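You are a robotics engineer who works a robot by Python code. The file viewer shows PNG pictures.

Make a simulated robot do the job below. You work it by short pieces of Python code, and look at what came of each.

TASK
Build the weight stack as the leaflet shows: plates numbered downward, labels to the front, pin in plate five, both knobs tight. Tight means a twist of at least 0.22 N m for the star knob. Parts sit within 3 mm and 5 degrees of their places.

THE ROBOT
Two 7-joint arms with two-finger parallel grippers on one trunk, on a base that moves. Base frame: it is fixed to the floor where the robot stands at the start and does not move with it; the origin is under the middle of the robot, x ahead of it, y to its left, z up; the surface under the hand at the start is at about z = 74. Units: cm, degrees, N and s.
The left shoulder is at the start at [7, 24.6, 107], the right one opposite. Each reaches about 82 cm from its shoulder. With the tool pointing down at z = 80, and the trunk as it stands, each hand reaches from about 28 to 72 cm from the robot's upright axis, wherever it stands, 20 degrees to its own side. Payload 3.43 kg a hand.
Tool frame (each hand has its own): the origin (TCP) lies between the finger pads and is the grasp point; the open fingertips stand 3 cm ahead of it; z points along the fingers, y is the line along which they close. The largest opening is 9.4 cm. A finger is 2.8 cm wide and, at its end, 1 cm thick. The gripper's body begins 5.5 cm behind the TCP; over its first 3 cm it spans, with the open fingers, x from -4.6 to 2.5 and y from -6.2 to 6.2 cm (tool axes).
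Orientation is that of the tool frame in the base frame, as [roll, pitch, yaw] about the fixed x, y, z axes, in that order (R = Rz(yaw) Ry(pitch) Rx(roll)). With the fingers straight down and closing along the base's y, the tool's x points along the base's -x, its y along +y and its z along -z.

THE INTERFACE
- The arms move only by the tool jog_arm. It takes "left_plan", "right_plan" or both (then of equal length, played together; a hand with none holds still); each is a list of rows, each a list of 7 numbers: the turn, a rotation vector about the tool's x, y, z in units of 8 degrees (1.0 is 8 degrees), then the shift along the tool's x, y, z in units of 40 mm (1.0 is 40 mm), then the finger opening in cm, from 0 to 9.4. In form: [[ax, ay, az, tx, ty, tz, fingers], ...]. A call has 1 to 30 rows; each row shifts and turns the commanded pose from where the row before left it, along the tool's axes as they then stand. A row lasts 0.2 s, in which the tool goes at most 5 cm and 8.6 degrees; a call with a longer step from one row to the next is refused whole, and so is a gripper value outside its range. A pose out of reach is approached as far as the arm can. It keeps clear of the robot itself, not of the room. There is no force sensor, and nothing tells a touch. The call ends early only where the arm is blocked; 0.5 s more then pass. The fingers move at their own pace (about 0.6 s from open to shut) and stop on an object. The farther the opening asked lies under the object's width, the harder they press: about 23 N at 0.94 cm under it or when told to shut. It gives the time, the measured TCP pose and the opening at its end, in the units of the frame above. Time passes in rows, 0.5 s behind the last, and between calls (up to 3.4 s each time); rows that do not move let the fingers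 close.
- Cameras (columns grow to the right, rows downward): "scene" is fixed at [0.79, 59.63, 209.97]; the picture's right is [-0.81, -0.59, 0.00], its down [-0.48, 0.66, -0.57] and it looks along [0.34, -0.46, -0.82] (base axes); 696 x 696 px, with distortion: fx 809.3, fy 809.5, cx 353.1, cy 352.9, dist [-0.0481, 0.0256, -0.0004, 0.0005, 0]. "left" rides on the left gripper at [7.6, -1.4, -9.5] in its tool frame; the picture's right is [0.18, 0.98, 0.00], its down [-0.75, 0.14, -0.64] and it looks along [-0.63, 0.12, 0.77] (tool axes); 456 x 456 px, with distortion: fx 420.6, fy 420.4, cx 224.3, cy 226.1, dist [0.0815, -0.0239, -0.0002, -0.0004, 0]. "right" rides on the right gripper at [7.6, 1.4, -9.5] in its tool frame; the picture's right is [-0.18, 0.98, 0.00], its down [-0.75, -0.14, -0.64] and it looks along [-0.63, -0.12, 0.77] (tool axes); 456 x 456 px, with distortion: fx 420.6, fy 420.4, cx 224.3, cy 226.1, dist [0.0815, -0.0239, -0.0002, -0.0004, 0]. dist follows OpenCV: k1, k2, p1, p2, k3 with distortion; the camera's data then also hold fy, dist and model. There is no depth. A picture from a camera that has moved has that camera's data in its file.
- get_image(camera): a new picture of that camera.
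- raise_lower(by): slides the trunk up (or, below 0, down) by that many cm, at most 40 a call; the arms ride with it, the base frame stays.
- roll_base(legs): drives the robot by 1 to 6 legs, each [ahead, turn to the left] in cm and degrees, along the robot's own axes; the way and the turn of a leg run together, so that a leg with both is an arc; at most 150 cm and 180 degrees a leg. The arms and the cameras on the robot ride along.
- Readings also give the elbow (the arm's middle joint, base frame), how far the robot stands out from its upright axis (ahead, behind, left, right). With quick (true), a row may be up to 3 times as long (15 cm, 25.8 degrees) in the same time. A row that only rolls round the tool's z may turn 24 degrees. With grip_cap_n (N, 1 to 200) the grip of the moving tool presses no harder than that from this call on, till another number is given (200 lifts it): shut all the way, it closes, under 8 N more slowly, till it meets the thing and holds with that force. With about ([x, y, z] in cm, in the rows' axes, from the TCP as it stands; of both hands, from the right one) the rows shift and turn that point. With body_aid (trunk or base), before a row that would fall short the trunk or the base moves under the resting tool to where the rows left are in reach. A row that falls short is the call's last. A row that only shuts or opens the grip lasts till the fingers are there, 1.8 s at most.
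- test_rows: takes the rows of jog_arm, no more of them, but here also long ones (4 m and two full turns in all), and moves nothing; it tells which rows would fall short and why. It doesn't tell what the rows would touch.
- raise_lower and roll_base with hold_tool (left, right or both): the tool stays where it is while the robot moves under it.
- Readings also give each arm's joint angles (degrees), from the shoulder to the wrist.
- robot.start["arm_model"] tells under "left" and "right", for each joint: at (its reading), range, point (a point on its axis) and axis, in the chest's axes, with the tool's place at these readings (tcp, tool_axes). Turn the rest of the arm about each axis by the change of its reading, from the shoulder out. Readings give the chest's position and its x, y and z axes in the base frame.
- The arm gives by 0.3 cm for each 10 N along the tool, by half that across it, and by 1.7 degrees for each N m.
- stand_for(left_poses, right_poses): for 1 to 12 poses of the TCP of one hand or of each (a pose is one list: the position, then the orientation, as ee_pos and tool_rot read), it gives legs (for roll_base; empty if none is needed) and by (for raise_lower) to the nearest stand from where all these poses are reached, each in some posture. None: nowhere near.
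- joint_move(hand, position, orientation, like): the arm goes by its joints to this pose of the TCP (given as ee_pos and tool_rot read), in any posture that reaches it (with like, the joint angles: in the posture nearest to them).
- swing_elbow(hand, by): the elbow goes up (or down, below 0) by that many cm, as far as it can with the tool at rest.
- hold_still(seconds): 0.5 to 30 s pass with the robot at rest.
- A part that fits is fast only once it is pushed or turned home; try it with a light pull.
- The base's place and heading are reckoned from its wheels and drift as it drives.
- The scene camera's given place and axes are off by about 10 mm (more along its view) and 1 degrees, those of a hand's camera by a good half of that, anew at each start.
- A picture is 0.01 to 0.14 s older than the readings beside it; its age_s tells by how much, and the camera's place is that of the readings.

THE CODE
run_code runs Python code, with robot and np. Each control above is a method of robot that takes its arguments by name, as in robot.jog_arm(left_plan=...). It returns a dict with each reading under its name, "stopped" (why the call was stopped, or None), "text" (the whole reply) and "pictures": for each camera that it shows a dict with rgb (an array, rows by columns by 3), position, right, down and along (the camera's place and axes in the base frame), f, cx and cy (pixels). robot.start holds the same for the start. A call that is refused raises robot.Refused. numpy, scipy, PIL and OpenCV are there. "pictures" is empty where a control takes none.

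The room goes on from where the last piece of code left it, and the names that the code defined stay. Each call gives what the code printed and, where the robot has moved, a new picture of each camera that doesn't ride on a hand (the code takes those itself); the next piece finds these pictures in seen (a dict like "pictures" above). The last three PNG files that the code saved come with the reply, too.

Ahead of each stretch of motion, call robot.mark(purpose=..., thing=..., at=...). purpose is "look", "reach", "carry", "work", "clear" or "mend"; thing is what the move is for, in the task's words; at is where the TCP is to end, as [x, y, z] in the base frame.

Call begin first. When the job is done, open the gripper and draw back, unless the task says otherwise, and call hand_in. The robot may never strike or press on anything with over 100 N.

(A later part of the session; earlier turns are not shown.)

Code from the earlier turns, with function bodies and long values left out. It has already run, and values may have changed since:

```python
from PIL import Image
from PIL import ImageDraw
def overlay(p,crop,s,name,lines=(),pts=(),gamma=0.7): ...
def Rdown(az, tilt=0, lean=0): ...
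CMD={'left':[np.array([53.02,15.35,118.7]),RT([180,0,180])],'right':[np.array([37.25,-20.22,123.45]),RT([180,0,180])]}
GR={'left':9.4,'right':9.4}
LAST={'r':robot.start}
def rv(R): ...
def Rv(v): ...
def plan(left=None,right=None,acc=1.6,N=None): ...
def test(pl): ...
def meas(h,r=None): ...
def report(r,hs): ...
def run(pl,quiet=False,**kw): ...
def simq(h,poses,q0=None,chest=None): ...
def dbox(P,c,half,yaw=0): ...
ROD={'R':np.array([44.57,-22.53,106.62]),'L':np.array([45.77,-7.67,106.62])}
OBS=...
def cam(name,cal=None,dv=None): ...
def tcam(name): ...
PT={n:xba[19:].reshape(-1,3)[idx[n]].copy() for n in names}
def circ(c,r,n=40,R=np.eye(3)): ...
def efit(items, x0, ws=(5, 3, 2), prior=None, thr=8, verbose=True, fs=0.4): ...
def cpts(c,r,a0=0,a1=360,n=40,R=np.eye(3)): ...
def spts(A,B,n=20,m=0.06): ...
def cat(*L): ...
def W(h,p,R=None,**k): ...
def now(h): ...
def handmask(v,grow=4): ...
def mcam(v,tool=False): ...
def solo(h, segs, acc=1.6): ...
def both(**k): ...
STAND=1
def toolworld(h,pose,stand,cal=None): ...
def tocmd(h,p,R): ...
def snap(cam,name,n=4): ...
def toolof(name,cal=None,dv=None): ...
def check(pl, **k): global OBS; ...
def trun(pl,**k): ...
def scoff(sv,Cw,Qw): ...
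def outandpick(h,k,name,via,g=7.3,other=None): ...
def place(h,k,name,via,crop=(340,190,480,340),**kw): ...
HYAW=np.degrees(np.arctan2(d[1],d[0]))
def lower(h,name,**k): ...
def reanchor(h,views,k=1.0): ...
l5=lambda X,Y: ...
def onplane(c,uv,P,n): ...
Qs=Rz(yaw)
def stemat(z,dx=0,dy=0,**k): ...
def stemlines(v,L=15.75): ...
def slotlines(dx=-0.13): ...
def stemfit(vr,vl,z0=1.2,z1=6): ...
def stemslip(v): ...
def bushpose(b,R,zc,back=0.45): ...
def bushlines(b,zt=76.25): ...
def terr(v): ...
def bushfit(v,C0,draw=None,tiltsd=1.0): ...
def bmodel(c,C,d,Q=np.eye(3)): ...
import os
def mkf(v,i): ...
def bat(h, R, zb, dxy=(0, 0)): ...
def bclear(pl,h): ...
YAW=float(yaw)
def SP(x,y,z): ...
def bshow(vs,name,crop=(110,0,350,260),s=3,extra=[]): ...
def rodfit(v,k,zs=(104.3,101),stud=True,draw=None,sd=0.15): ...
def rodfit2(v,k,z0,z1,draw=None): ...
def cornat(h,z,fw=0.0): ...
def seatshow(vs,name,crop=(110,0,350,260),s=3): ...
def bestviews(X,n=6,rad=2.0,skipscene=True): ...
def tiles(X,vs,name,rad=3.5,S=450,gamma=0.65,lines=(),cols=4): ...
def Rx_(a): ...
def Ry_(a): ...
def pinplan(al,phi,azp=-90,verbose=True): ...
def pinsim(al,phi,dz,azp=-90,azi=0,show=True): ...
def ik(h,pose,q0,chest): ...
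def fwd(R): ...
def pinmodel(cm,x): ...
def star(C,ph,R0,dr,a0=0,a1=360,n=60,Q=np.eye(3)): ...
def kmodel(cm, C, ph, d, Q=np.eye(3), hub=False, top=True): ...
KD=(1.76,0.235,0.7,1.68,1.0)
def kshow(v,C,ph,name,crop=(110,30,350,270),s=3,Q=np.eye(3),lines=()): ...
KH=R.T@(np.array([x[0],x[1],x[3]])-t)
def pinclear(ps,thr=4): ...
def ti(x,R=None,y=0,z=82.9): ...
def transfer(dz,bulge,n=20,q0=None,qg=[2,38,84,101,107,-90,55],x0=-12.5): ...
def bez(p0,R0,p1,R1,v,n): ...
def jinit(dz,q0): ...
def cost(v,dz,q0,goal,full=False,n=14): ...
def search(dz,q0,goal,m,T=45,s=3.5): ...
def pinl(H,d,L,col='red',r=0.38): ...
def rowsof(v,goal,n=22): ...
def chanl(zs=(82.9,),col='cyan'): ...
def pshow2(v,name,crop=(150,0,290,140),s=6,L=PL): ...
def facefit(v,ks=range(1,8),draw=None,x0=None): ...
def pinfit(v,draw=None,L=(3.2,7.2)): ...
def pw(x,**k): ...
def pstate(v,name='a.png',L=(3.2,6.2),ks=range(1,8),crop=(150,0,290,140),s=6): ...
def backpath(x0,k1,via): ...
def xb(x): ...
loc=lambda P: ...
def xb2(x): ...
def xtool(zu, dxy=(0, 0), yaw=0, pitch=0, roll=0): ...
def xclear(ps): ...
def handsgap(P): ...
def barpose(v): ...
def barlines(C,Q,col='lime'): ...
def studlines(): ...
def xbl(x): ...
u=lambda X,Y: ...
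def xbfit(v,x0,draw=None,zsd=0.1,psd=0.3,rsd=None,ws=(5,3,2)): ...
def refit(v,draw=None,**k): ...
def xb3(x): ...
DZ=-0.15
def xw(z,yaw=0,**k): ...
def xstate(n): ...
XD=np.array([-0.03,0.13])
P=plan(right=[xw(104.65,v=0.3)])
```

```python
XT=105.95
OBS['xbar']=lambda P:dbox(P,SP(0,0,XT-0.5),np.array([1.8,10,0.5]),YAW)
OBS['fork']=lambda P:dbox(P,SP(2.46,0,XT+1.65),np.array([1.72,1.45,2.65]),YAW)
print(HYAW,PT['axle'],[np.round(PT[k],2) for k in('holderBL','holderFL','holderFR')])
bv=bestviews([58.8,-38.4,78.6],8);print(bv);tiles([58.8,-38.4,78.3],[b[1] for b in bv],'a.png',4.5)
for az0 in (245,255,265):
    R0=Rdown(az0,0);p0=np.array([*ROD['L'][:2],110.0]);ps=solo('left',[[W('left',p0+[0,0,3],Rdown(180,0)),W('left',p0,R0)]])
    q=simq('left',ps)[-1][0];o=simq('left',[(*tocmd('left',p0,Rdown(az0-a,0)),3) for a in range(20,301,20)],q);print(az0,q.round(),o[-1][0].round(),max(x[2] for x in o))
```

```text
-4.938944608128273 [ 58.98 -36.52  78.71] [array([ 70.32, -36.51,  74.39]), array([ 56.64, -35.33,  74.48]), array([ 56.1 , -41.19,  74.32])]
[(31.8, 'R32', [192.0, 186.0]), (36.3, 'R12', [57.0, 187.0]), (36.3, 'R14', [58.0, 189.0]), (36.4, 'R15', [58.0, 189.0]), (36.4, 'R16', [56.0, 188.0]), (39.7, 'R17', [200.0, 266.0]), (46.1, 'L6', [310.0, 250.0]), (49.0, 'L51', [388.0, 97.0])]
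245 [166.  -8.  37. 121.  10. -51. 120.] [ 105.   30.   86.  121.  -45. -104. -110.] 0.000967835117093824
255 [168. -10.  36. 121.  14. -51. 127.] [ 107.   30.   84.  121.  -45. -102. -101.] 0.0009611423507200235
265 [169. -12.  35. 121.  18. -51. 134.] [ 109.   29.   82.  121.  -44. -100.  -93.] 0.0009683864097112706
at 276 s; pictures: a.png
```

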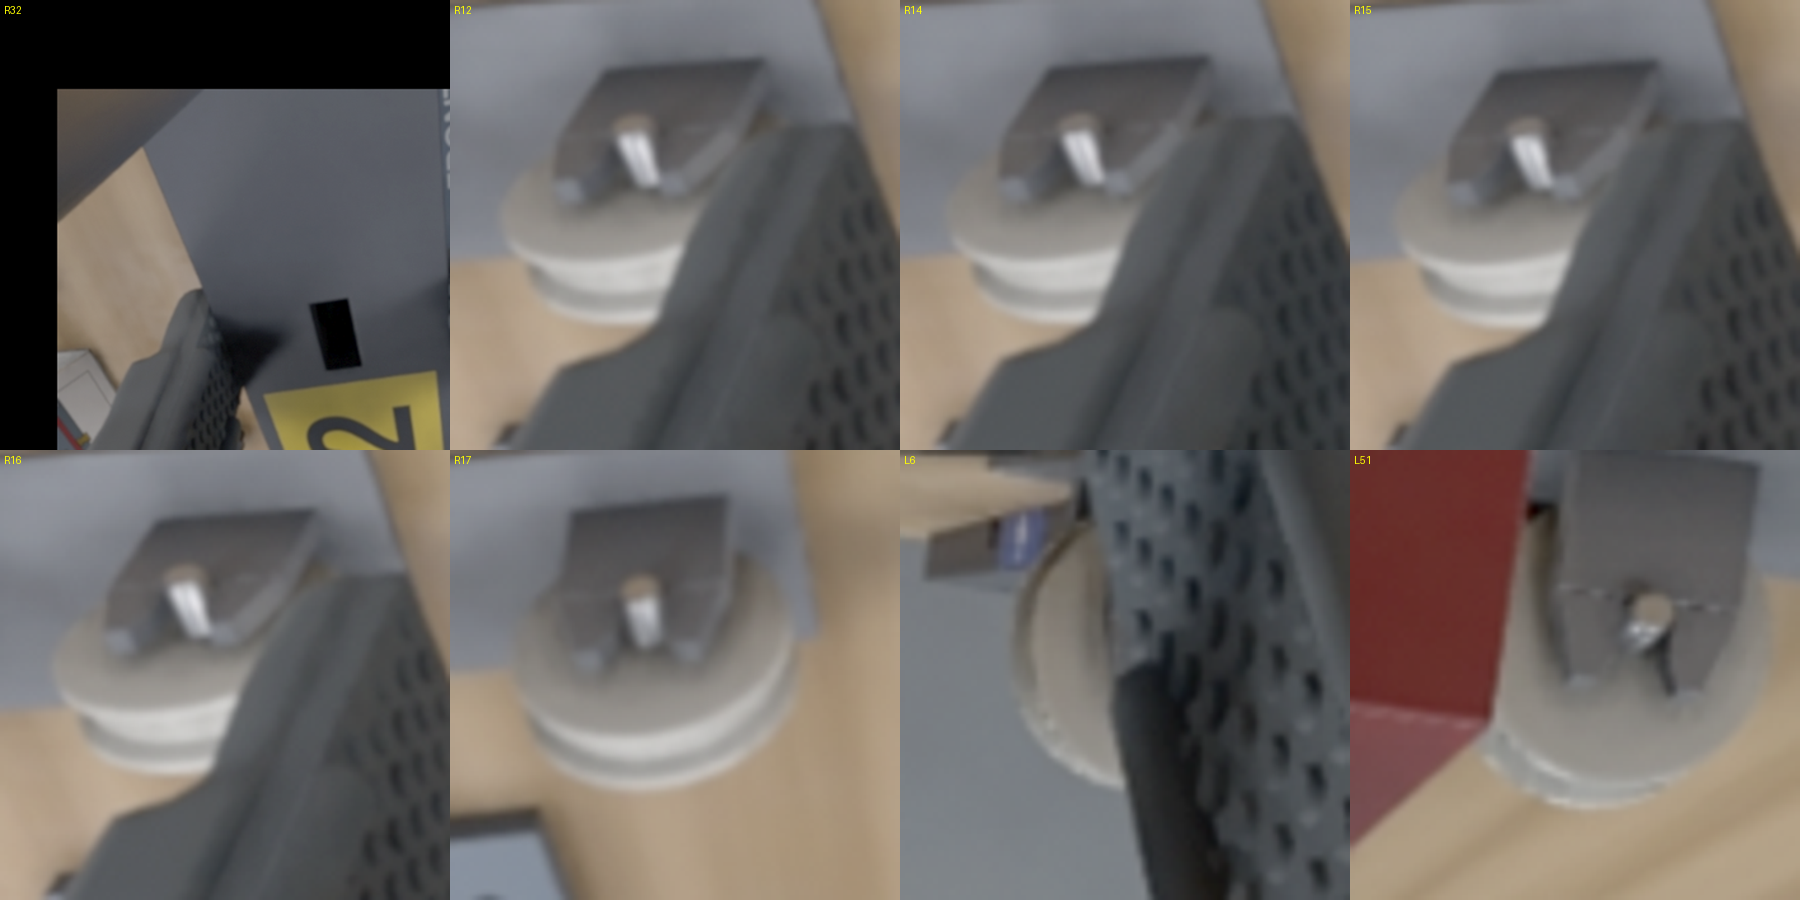

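```python
pr,Rr=now('right');PC=np.array([58.8,-38.4,78.6]);RPu=Rdown(180+HYAW,0)
psr=solo('right',[[W('right',pr+[0,0,0.45],Rr,v=0.5)],(3.2,4.2,5.0),[W('right',pr+[0,-0.6,4.5],Rr,g=5.0,v=2.5,b=2),W('right',[53,-31,112],Rdown(-120,0),g=4.5,b=8),W('right',[*PC[:2],91],RPu,g=4.0,b=3),W('right',[*PC[:2],87],RPu,g=4.0,v=3)]],acc=1.3)
AZ0=250;RK=Rdown(AZ0,0)
def kat(k,zb,R,dxy=(0,0)): return np.array([*(ROD[k][:2]+np.array(dxy)),zb])-R@KH
pl_,Rl=now('left')
psl=solo('left',[[W('left',kat('L',111.5,RK)+[1.5,1.5,0],Rdown(180,-3),b=3,g=2.3),W('left',kat('L',109.3,RK),RK,g=2.3)]],acc=1.3)
nd=max(7,len(psr)-len(psl));psl=[(*CMD['left'],2.3)]*nd+psl;P=both(left=psl,right=psr);print(len(psl),len(psr),nd)
check(P,thr=3);handsgap(P);test(P)
```

```text
29 22 7
left 29 rows; near: {}
  q end [169.7   -6.34  36.98 119.86  13.35 -56.19 125.62] elbow [ 25.59  10.22 151.84] max ik err 0.02
right 29 rows; near: {('finger', 'rodR'): (2.26, 8), ('finger', 'xbar'): (-0.5, 0), ('finger', 'fork'): (0.24, 0)}
  q end [116.86  22.92  14.13  95.67 -40.23 -35.68  42.73] elbow [ 41.8  -45.2  133.76] max ik err 0.01
hands gap 8.7 0
29 rows: every row is in reach
at 276 s; pictures: scene
```

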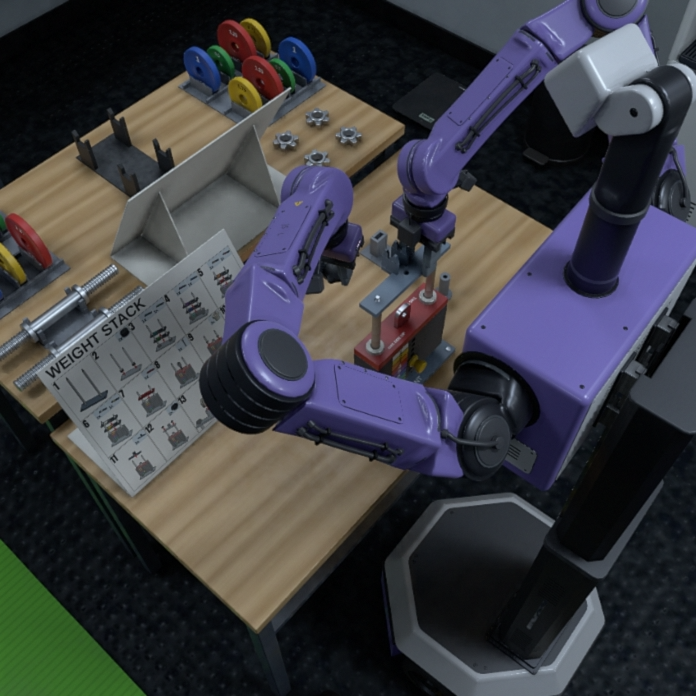

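```python
robot.mark(purpose='clear',thing='crossbar',at=[round(float(v),1) for v in P['right'][8][0]])
r=run({'right':P['right'][:5]},quiet=True)
robot.mark(purpose='carry',thing='star knob',at=[round(float(v),1) for v in tocmd('left',kat('L',106.5,RK),RK)[0]])
r=run({h:ps[5:] for h,ps in P.items()})
snap('right','R76');snap('left','L76');snap('scene','S76')
Cb,Qb=SP(0,0,XT),Qs
overlay(cam('L76'),(60,0,400,340),3,'a.png',lines=barlines(Cb,Qb)+studlines());overlay(cam('R76'),(60,0,400,340),3,'b.png');print(terr('L76'),terr('R76'))
```

```text
left pos [ 46.22  -7.07 112.93] err [0.06 0.01 0.22] rot err [ 0.22  0.03 -0.11] w 3.22 elbow [29.52, 15.13, 151.0] q [161.6, 3.9, 42.8, 119.8, -3.9, -59.5, 141.6]
right pos [ 59.45 -38.32  87.2 ] err [ 0.14 -0.27  0.19] rot err [-0.1   0.01  0.23] w 4.03 elbow [41.77, -45.48, 133.53] q [117.1, 23.6, 14.4, 95.6, -40.7, -36.4, 42.7]
clock 284.0 stopped None chest [10.6, -8.99, 124.07]
[0.06 0.01 0.18] [ 0.16 -0.27  0.13]
at 284 s; pictures: scene, a.png, b.png
```

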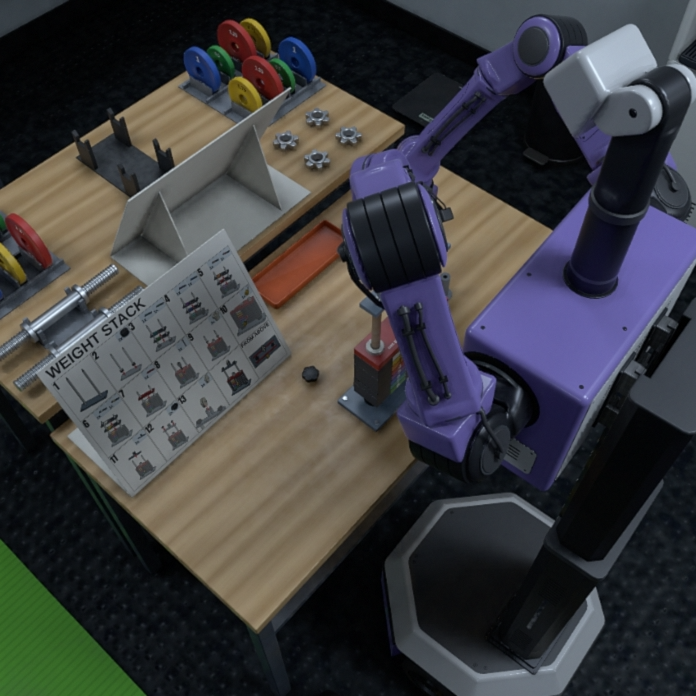

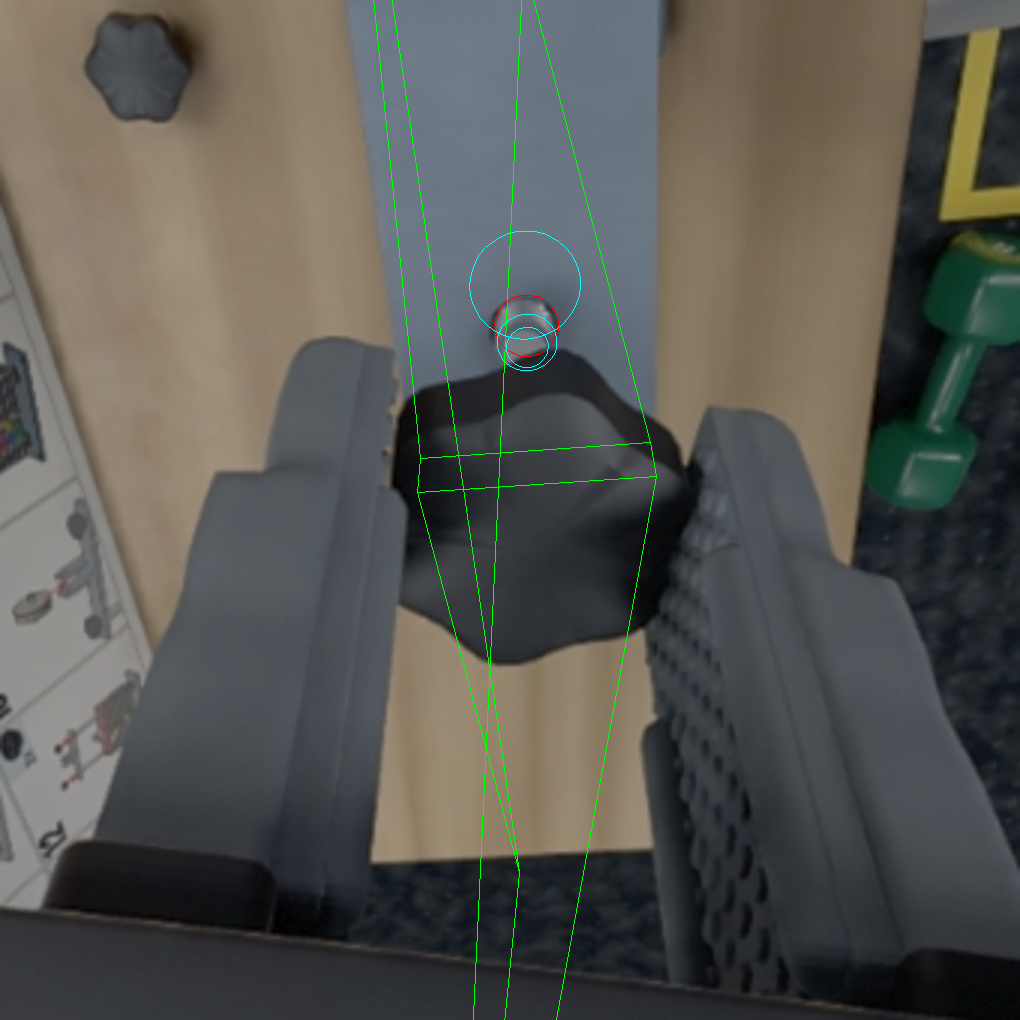

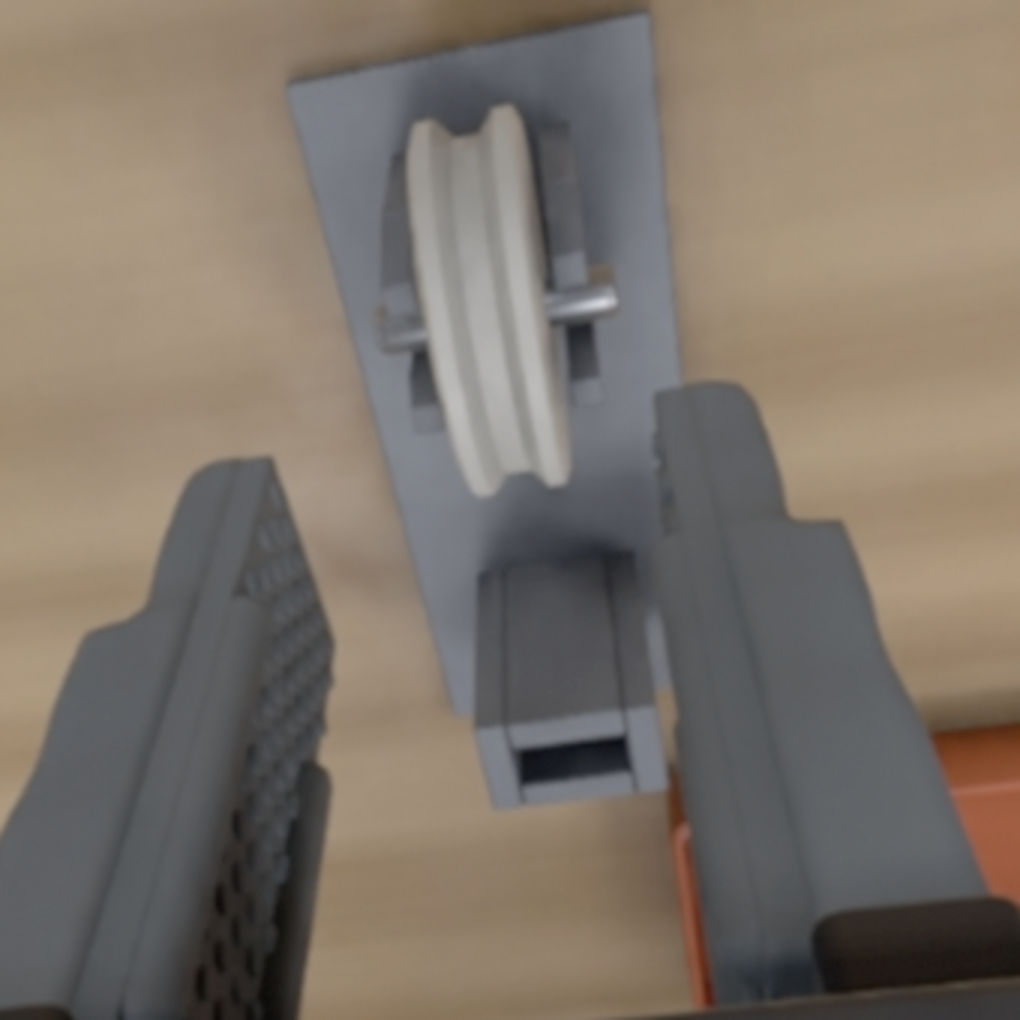

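```python
def kfit(v,C0=None,ph0=0,draw=None,zsd=0.05,ws=(4,2.5,2),tilt=False):
    # in tool axes; phase relative to tool x
    cm=tcam(v);cm['mask']=handmask(v,1);F=np.diag([1,-1,-1.0]);C0=KH if C0 is None else C0
    f=lambda x:kmodel(cm,np.array(x[:3]),x[3],KD,F)
    x=efit([(cm,f)],[*C0,ph0],ws=ws,thr=2,prior=lambda x:[(x[2]-C0[2])/zsd*0.3])
    if draw: overlay(cm,(160,80,310,240),5,draw,pts=[(X,'red') for X in f(x)[0]],gamma=0.5)
    return x
kfit('L56');kfit('L76',draw='b.png')
cm=cam('L76')
def stm(x):
    T=np.array([x[0],x[1],106.62]);w=cm['position']-T;a=np.degrees(np.arctan2(w[1],w[0]))
    return cat(cpts([x[0],x[1],XT],0.47,a-100,a+100,16),cpts(T-[0,0,0.13],0.39,a+95,a+140,5),cpts(T-[0,0,0.13],0.39,a+220,a+265,5))
x=efit([(cm,stm)],ROD['L'][:2],ws=(3,2),thr=2);print(x-ROD['L'][:2])
overlay(cm,(205,75,265,135),12,'a.png',lines=studlines()[3:5]+[(circ([*ROD['L'][:2],XT],0.47),'lime')],pts=[(X,'red') for X in stm(x)[0]])
t,R=toolof('L76');print('knob',t+R@KH-[*ROD['L'][:2],0],'axis',np.degrees(R[:2,2]))
```

```text
efit [0.028, -0.007, 3.399, -0.513] n [54] med 0.24
efit [0.008, -0.003, 3.425, 0.06] n [54] med 0.16
efit [45.868, -7.252] n [24] med 0.68
[-0.   0.1]
knob [  0.06   0.02 109.48] axis [-0.01  0.18]
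at 284 s; pictures: b.png, a.png
```

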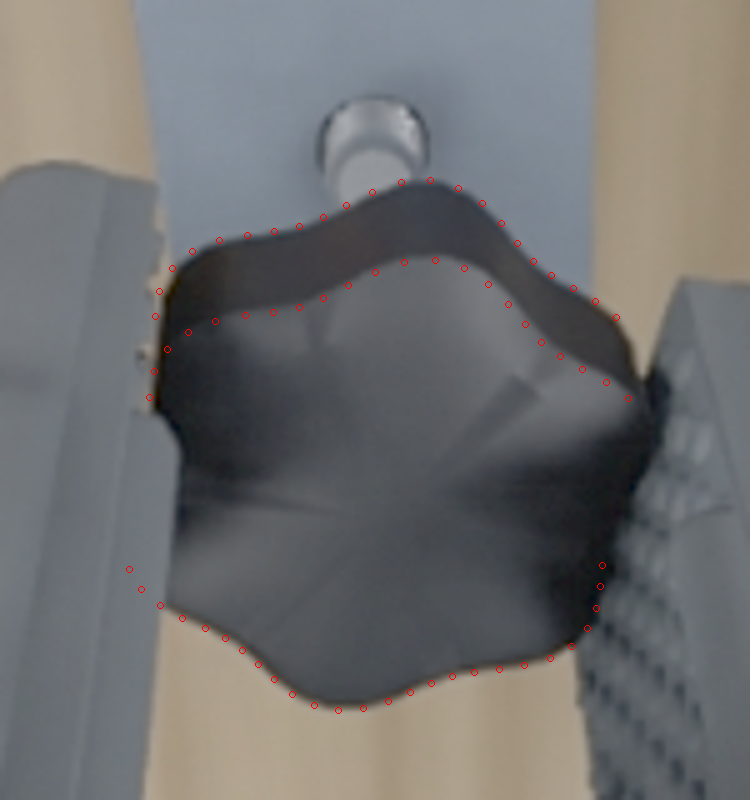

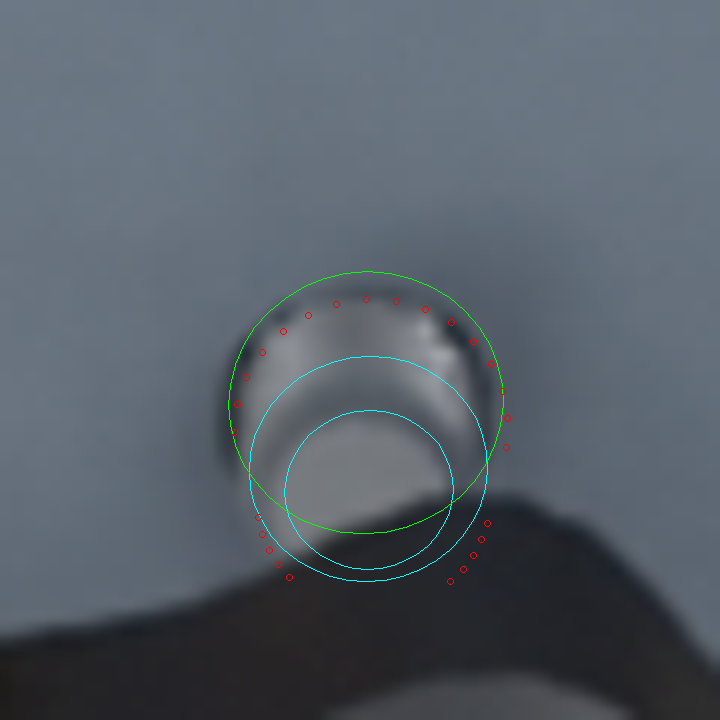

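```python
KO=np.array([-0.03,0.01]);KZ=-0.15
def kw(k,zb,az,**kk): R=Rdown(az,0);return W('left',kat(k,zb+KZ,R,KO),R,**kk)
def kstate(v,k,draw='a.png',fit=True):
    snap('left',v);t,R=toolof(v);x=kfit(v,draw=None) if fit else [*KH,0];C=t+R@np.array(x[:3]);cR=toolworld('left',CMD['left'],STAND)[1]
    print(v,'knob',C-[*ROD[k][:2],0],'axis',np.degrees(R[:2,2]).round(2),'yaw err',round(float(np.degrees(rv(R@cR.T))[2]),2),'terr',terr(v),'w',LAST['r']['left_width'])
    if draw:
        L=[([SP(s*1.8,b,XT) for b in np.linspace(-10,10,81) if abs(b-(7.485 if k=='L' else -7.485))<4.5],'lime') for s in(1,-1)]+[([SP(-1.8,e,XT),SP(1.8,e,XT)],'lime') for e in[10 if k=='L' else -10]]
        overlay(cam(v),(110,0,350,300),3,draw,lines=L,gamma=0.55)
    return x
P=plan(left=[kw('L',106.85,AZ0,v=0.9)],acc=0.8);r=trun(P);kstate('L77','L')
```

```text
left pos [ 46.33  -7.01 110.2 ] err [0.2  0.06 0.09] rot err [ 0.22  0.03 -0.11] w 3.22 elbow [30.53, 14.05, 150.42] q [159.3, 1.4, 41.6, 120.6, -6.1, -54.2, 140.3]
clock 285.4 stopped None chest [10.63, -8.99, 124.07]
efit [0.035, -0.008, 3.392, -0.114] n [54] med 0.26
L77 knob [  0.16  -0.   106.87] axis [0.01 0.18] yaw err -0.08 terr [ 0.19 -0.    0.15] w 3.22
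at 285 s; pictures: scene, a.png
```

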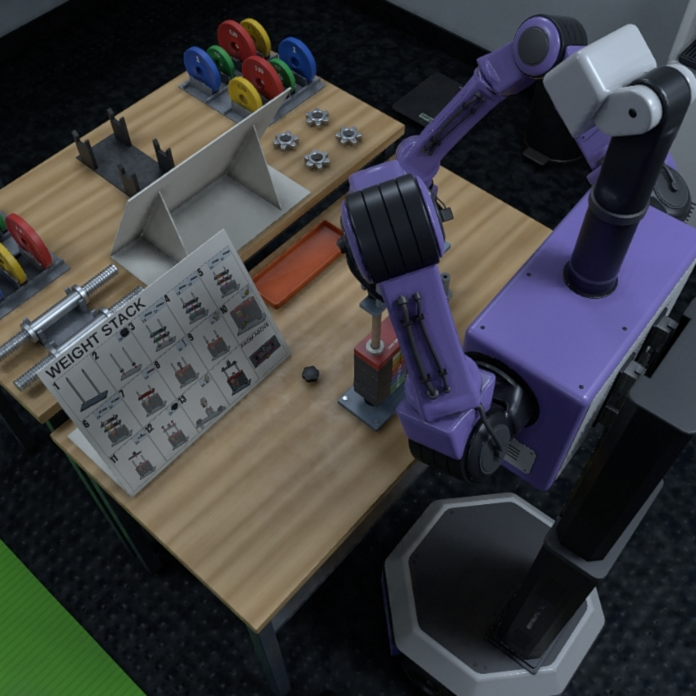

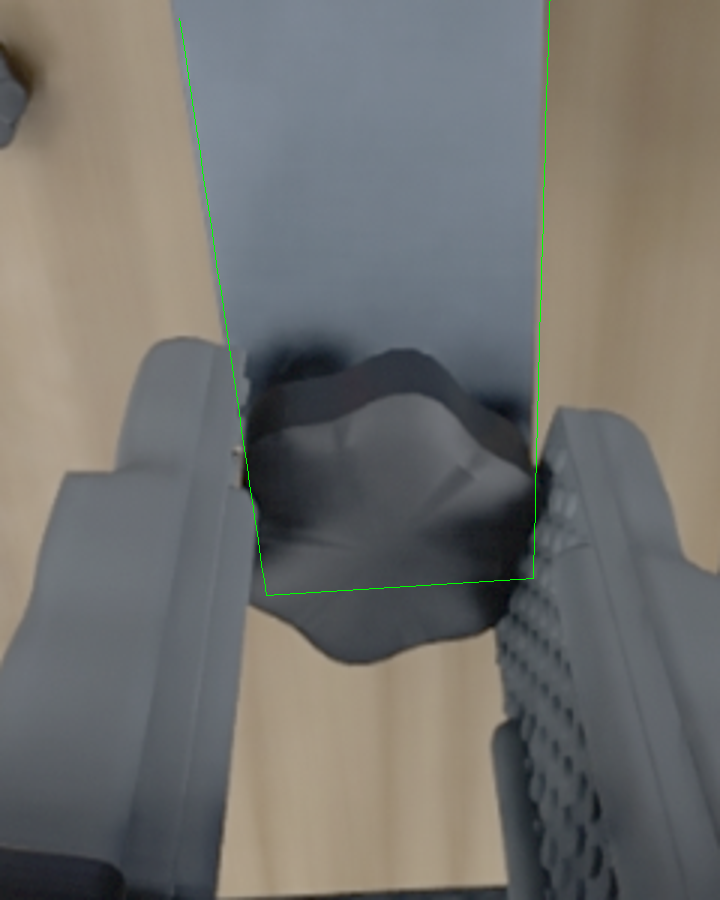

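```python
KO=np.array([-0.13,0.03])
P=plan(left=[kw('L',106.75,AZ0,v=0.12,b=0.02),kw('L',106.2,AZ0,v=0.2)],acc=0.8);r=trun(P);kstate('L78','L')
```

```text
left pos [ 46.16  -6.94 109.98] err [0.13 0.11 0.52] rot err [ 0.09 -0.03 -0.11] w 3.22 elbow [30.56, 13.86, 150.12] q [159.1, 1.0, 41.5, 120.9, -6.3, -53.4, 140.2]
clock 286.9 stopped None chest [10.59, -8.84, 124.06]
efit [0.024, -0.004, 3.422, 0.082] n [52] med 0.19
L78 knob [ -0.03   0.1  106.55] axis [0.03 0.11] yaw err -0.04 terr [0.1  0.07 0.51] w 3.22
at 287 s; pictures: scene, a.png
```

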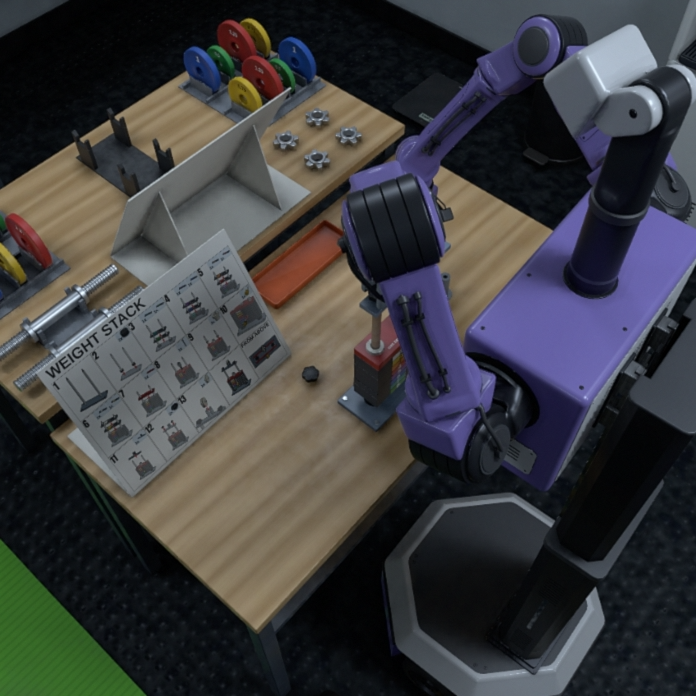

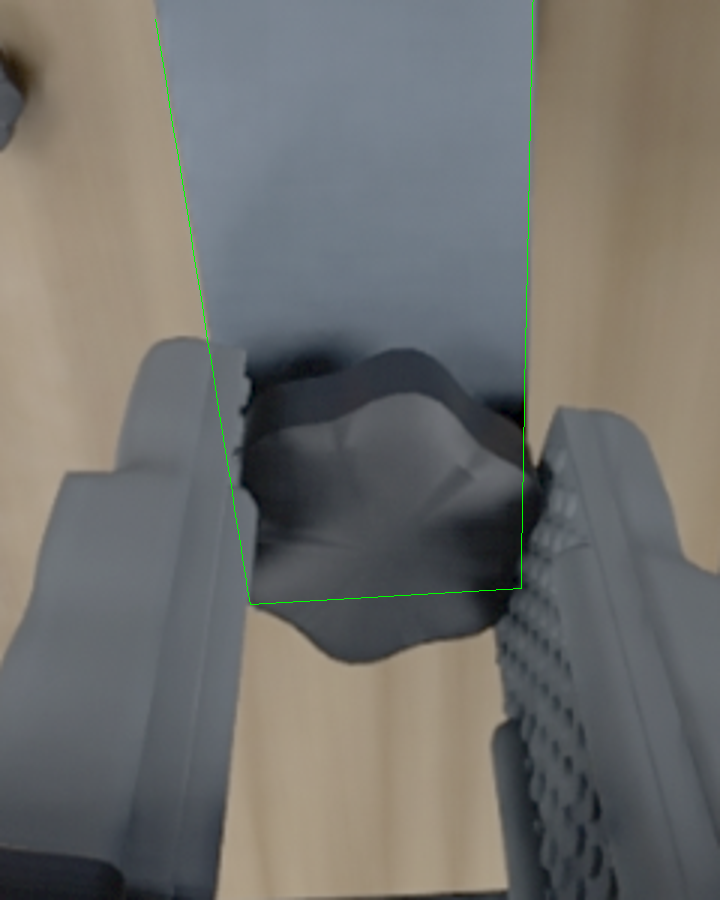

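```python
def rollrows(deg,g,mx=22.0):
    n=int(np.ceil(abs(deg)/mx))+1;w=np.ones(n);w[0]=w[-1]=0.5;w*=deg/w.sum()
    return [[0,0,float(a)/8,0,0,0,g] for a in w]
def rawrun(h,rows,quiet=False,**kw):
    t=robot.test_rows(**{h+'_plan':rows})['text']
    if 'every row' not in t: print('NOT RUN',t);return None
    r=robot.jog_arm(**{h+'_plan':rows},**kw);LAST['r']=r;p,R=CMD[h]
    for a in rows: p=p+R@(4*np.array(a[3:6],float));R=R@Rv(np.radians(8*np.array(a[:3],float)))
    CMD[h]=[p,R];GR[h]=rows[-1][6]
    if r['stopped']: print('STOPPED',r['text'])
    if not quiet: report(r,[h])
    return r
robot.mark(purpose='work',thing='star knob',at=[round(float(v),1) for v in CMD['left'][0]])
r=rawrun('left',rollrows(120,2.3));kstate('L79','L')
```

```text
left pos [ 46.17  -7.08 109.84] err [ 0.14 -0.03  0.38] rot err [-0.1  -0.35  0.19] w 3.22 elbow [39.53, 23.15, 142.61] q [134.4, 21.5, 60.5, 121.2, -36.3, -74.5, 54.1]
clock 288.9 stopped None chest [10.61, -8.9, 124.06]
efit [0.015, -0.003, 3.439, 0.086] n [53] med 0.17
L79 knob [ -0.     0.02 106.48] axis [ 0.36 -0.12] yaw err 0.3 terr [ 0.12 -0.03  0.46] w 3.22
at 289 s; pictures: scene, a.png
```

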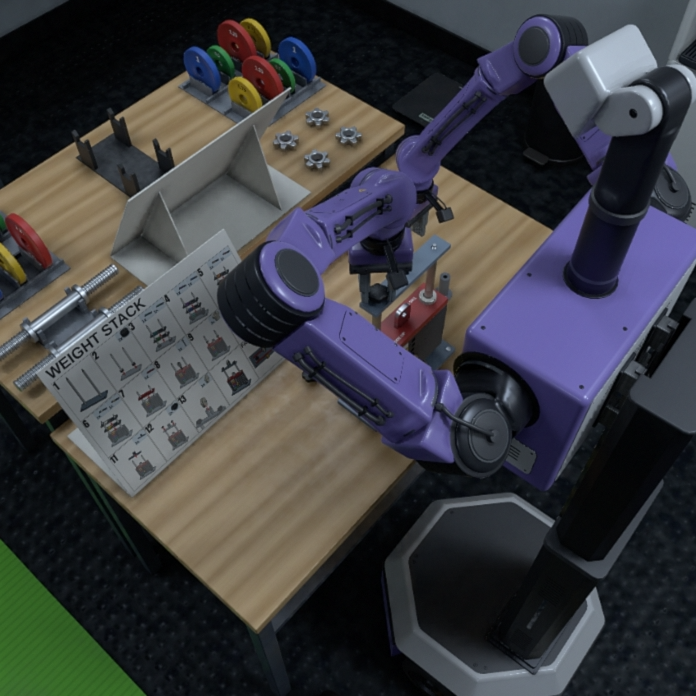

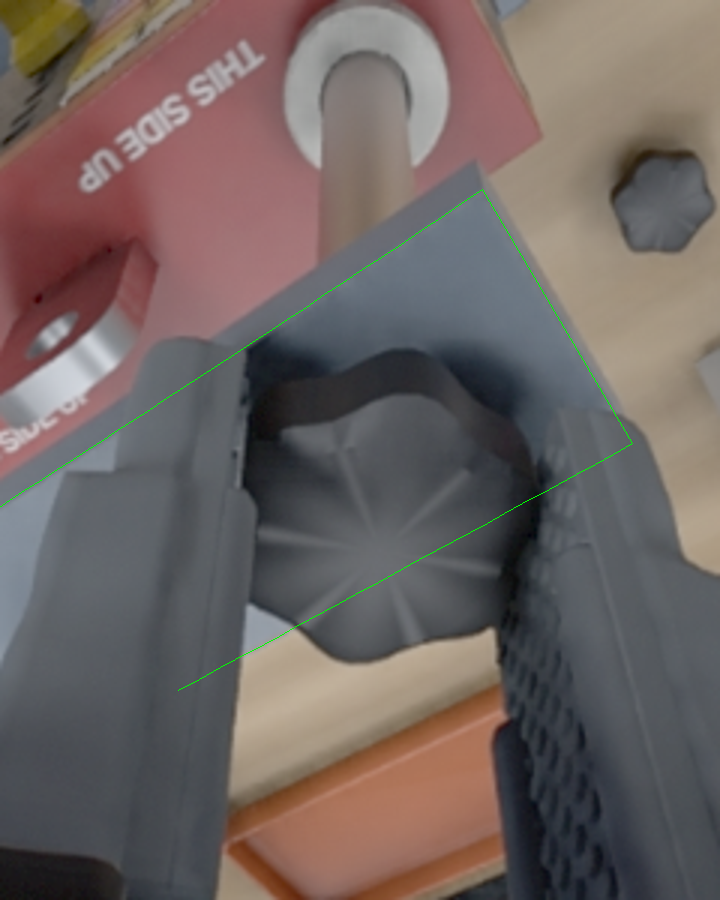

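```python
r=rawrun('left',rollrows(240,2.3));kstate('L80','L')
```

```text
left pos [ 46.21  -6.95 109.91] err [0.18 0.1  0.45] rot err [ 0.26  0.12 -0.01] w 3.22 elbow [45.52, 26.0, 122.56] q [85.5, 28.4, 102.5, 120.9, -43.6, -126.0, -151.0]
clock 291.8 stopped None chest [10.49, -8.9, 123.87]
efit [0.02, -0.005, 3.424, 0.24] n [53] med 0.23
L80 knob [ -0.01   0.07 106.44] axis [-0.05  0.13] yaw err 0.13 terr [0.12 0.03 0.4 ] w 3.22
at 292 s; pictures: scene, a.png
```

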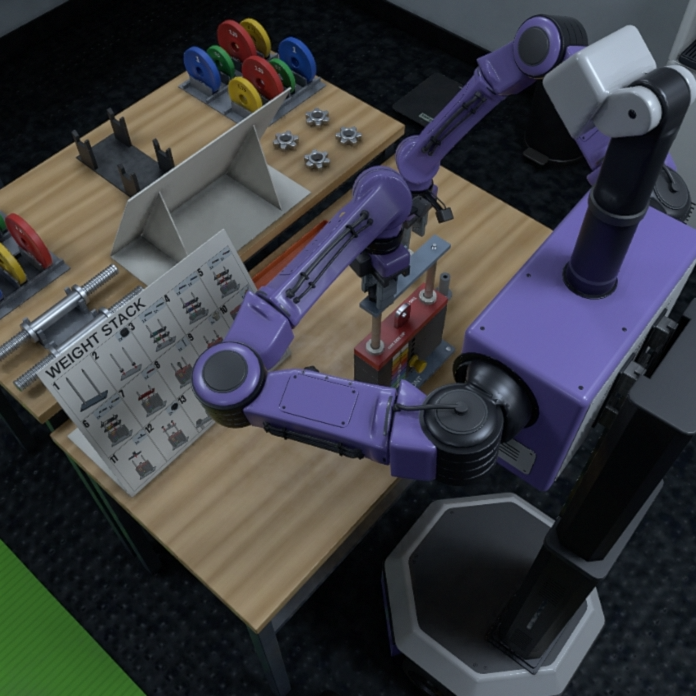

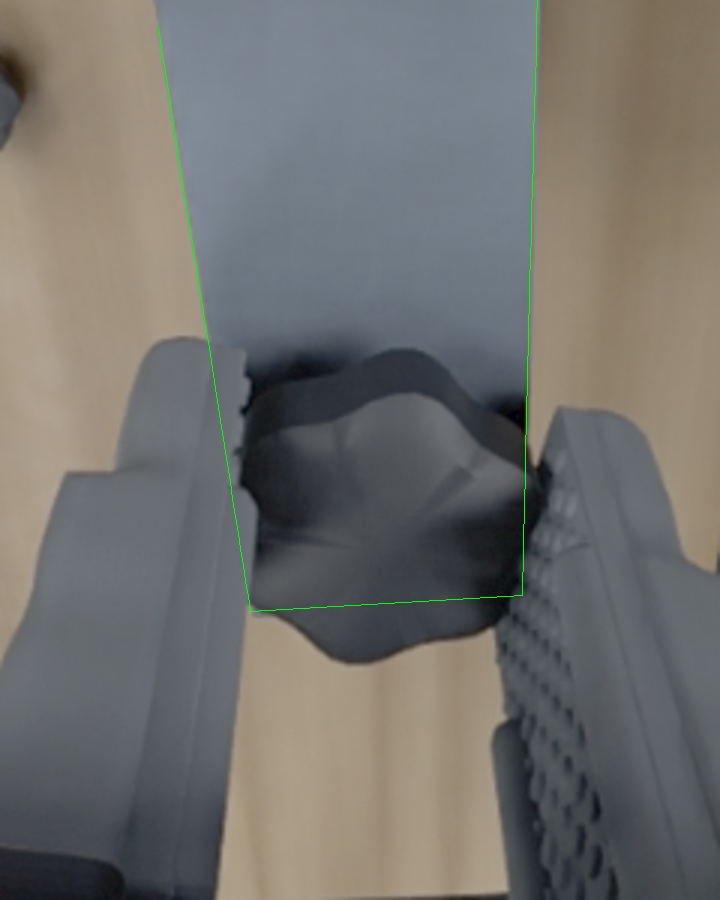

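```python
def barh(v,k):
    # tool-frame pose of the bar's top near the knob, from its long edges (and end)
    cm=mcam(v);m=Image.fromarray(handmask(v,4).astype(np.uint8));ImageDraw.Draw(m).ellipse([182,106,298,228],fill=0);m=np.array(m)>0;m[:3]=0;m[:,:3]=0;m[:,-3:]=0;cm['mask']=m;s=1 if k=='L' else -1
    def f(x):
        S=lambda a,b:SP(a+x[0]+x[2]*(b-s*7.485),b,XT+x[1]);return cat(spts(S(-1.797,s*2.2),S(-1.797,s*9.7),40),spts(S(1.797,s*2.2),S(1.797,s*9.7),40))
    x=efit([(cm,f)],[0,0,0],ws=(3,2),thr=2,verbose=False,prior=lambda x:[x[1]/1.0]);t,R=toolof(v);kk=t+R@KH
    return round(float(kk[2]-XT-x[1]),3),round(float((Qs.T@(kk-SP(0,0,0)))[0]-x[0]),3),int(efit.data[0][4].sum())
for v in('L77','L78','L80'): print(v,barh(v,'L'))
r=rawrun('left',[[0,0,0,0,0,-0.28/4,2.3]]*2);kstate('L81','L',draw=None);print(barh('L81','L'))
```

```text
L77 (0.832, 0.115, 40)
L78 (0.54, 0.012, 39)
L80 (0.401, 0.007, 39)
left pos [ 46.22  -6.95 109.91] err [ 0.19  0.1  -0.11] rot err [ 0.19  0.25 -0.11] w 3.22 elbow [45.5, 25.85, 122.76] q [85.7, 28.4, 102.4, 121.0, -43.4, -125.9, -151.0]
clock 292.5 stopped None chest [10.62, -8.91, 123.89]
efit [0.018, -0.003, 3.428, 0.177] n [54] med 0.24
L81 knob [ -0.01   0.07 106.45] axis [-0.15  0.13] yaw err 0.02 terr [ 0.14  0.03 -0.14] w 3.22
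(0.405, 0.01, 39)
at 293 s; pictures: scene
```

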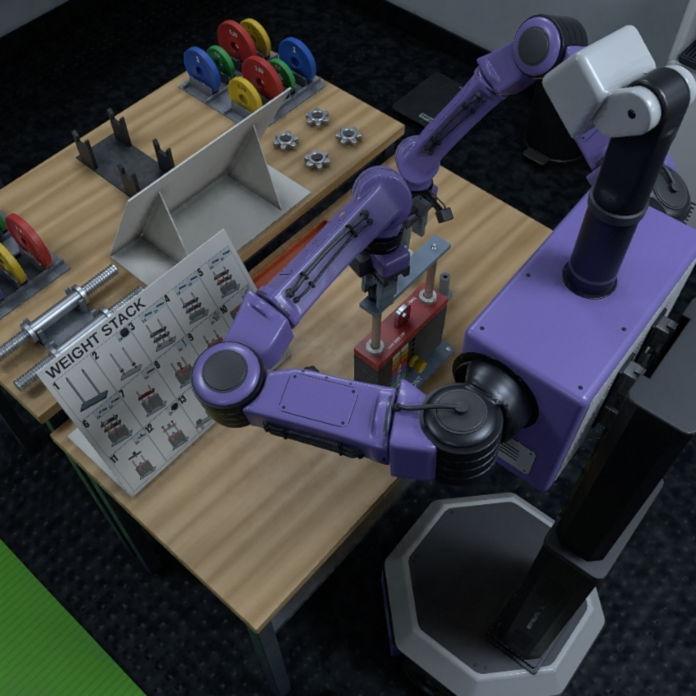

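```python
def stroke(dz,deg=360,back=360,g=2.75,dxy=(0,0)):
    R=CMD['left'][1];s=R.T@np.array([dxy[0],dxy[1],dz])/4
    r=rawrun('left',[[0,0,0,*map(float,s),3.3],[0,0,0,0,0,0,5.0]]+rollrows(-back,5.0),quiet=True)
    if r is None or r['stopped']: return None
    print('back',meas('left',r)[0]-CMD['left'][0],r['left_joint angles'],r['left_elbow'])
    return rawrun('left',[[0,0,0,0,0,0,g]]+rollrows(deg,g))
r=stroke(-0.36,dxy=(0.03,-0.0));kstate('L82','L');print(barh('L82','L'))
```

```text
back [0.15 0.11 0.23] [159.3, 0.9, 41.3, 121.0, -5.9, -53.2, 139.8] [30.76, 13.55, 149.98]
left pos [ 46.1   -6.92 109.7 ] err [0.04 0.13 0.04] rot err [ 0.15 -0.16 -0.41] w 3.24 elbow [45.93, 25.79, 122.61] q [85.0, 28.4, 102.4, 121.2, -44.2, -126.2, -151.2]
clock 301.7 stopped None chest [10.64, -8.97, 124.0]
efit [0.036, -0.0, 3.459, 0.692] n [53] med 0.26
L82 knob [ -0.05   0.1  106.25] axis [0.25 0.22] yaw err -0.34 terr [0.05 0.08 0.04] w 3.24
(0.318, 0.022, 39)
at 302 s; pictures: scene, a.png
```

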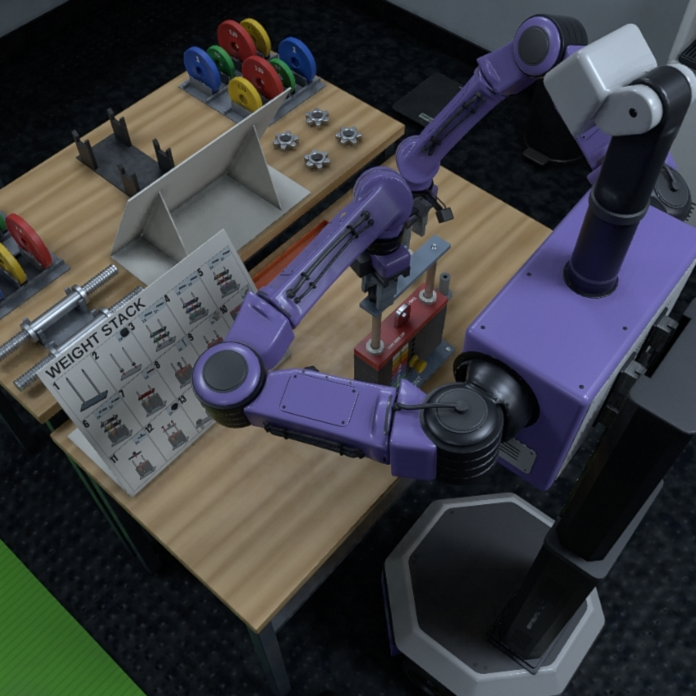

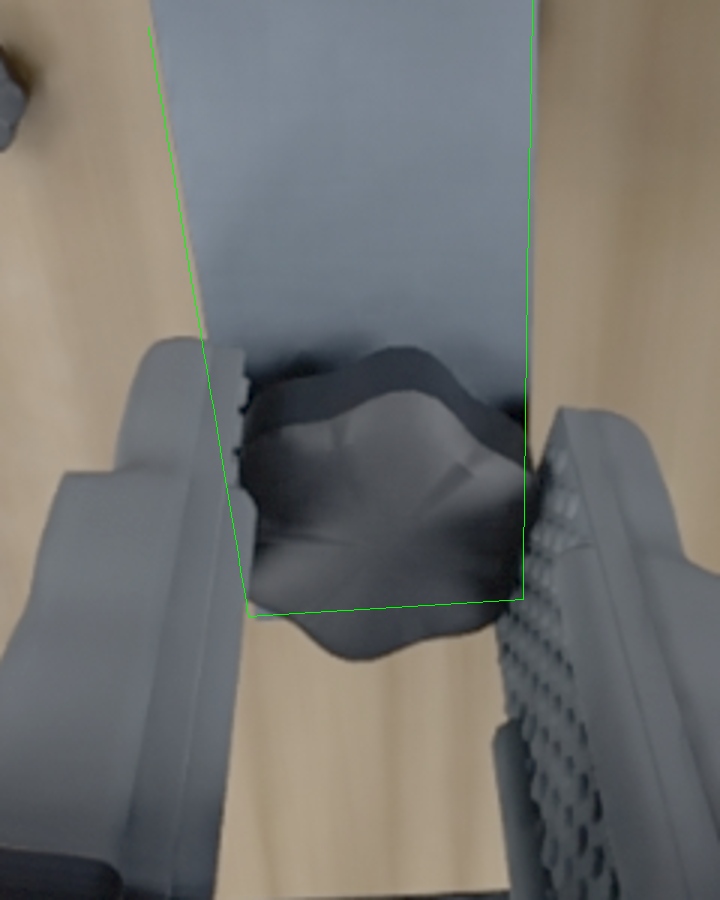

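```python
r=stroke(-0.16,dxy=(0.0,-0.03));x=kstate('L83','L');b=barh('L83','L');print(b,'gap',b[0]-(x[2]-3.424))
```

```text
back [0.16 0.02 0.08] [158.7, 1.2, 41.5, 121.1, -7.2, -53.1, 140.8] [30.8, 13.75, 150.07]
left pos [ 46.18  -7.09 109.54] err [ 0.12 -0.01  0.04] rot err [ 0.15 -0.16 -0.21] w 3.26 elbow [45.67, 25.94, 122.12] q [85.8, 28.4, 102.8, 120.9, -43.0, -126.5, -150.9]
clock 310.8 stopped None chest [10.69, -8.99, 123.16]
efit [0.016, 0.001, 3.451, 1.271] n [54] med 0.23
L83 knob [  0.03   0.03 106.07] axis [0.19 0.12] yaw err -0.12 terr [0.12 0.03 0.02] w 3.26
(0.178, 0.013, 39) gap 0.1507821281744311
at 311 s; pictures: scene, a.png
```

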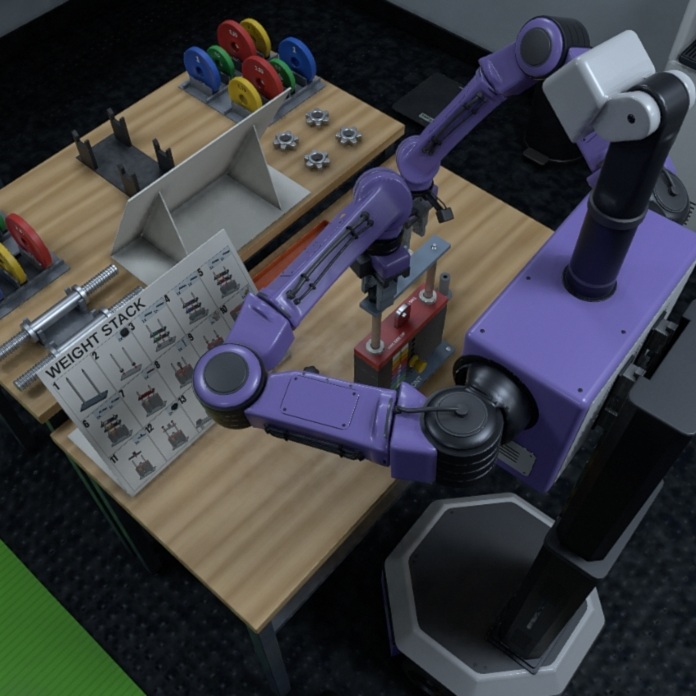

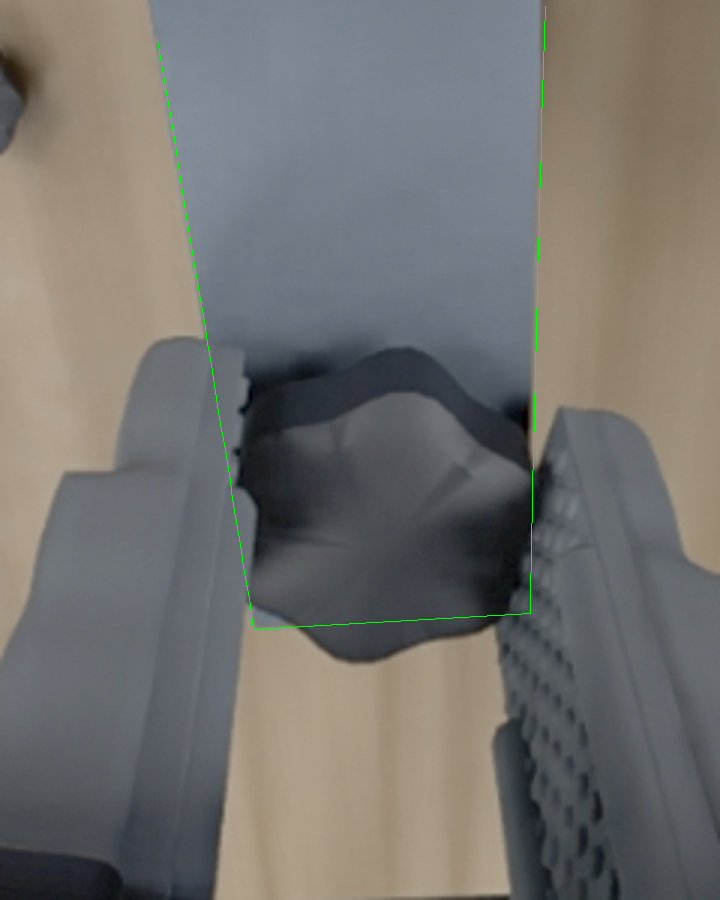

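```python
def twist(v,ph0=0):
    snap('left',v);t,R=toolof(v);cR=toolworld('left',CMD['left'],STAND)[1];ye=float(np.degrees(rv(R@cR.T))[2]);best=None
    cm=tcam(v);cm['mask']=handmask(v,1);F=np.diag([1,-1,-1.0]);f=lambda x:kmodel(cm,np.array(x[:3]),x[3],KD,F)
    for p0 in(0,12,24,36,48):
        x=efit([(cm,f)],[0.02,0,3.44,p0],ws=(5,3,2),thr=2,prior=lambda x:[(x[2]-3.44)/0.1*0.3],verbose=False);sc=np.mean(np.minimum(np.abs(efit.s.fun),1.0))
        if best is None or sc<best[0]:best=(sc,x)
    x=best[1];ph=(x[3]+10)%60-10;w=LAST['r']['left_width'];print(v,'arm twist',round(ye,2),'knob lag',round(ph,1),'width',w,'z',round(float((t+R@x[:3])[2]),2),'fit',round(best[0],2))
    return ye,ph,w
r=stroke(-0.13,deg=180,g=2.75);o=twist('L84');done=180
while done<360 and not(o[0]>0.8 or o[1]>4 or o[2]>3.33):
    r=rawrun('left',rollrows(45,2.75),quiet=True);done+=45;o=twist('L84_%d'%done)
print(done);overlay(cam('L84_%d'%done if done>180 else 'L84'),(110,0,350,300),3,'a.png',gamma=0.55)
```

```text
back [-0.01 -0.03  0.2 ] [160.8, 0.3, 41.0, 121.0, -3.8, -53.5, 138.3] [29.93, 13.6, 150.1]
left pos [ 46.13  -7.09 109.56] err [ 0.07 -0.01  0.19] rot err [ 0.22 -0.29  0.09] w 3.26 elbow [42.06, 25.3, 137.21] q [122.4, 26.5, 70.9, 121.0, -41.1, -87.0, 3.8]
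clock 318.3 stopped None chest [10.67, -8.97, 123.17]
L84 arm twist 0.18 knob lag 1.5 width 3.26 z 106.06 fit 0.31
L84_225 arm twist 0.19 knob lag 1.7 width 3.26 z 105.88 fit 0.36
L84_270 arm twist -0.26 knob lag 1.1 width 3.26 z 106.05 fit 0.33
L84_315 arm twist -0.02 knob lag 0.7 width 3.26 z 106.07 fit 0.36
L84_360 arm twist 0.04 knob lag 2.1 width 3.26 z 106.07 fit 0.35
360
at 324 s; pictures: scene, a.png
```

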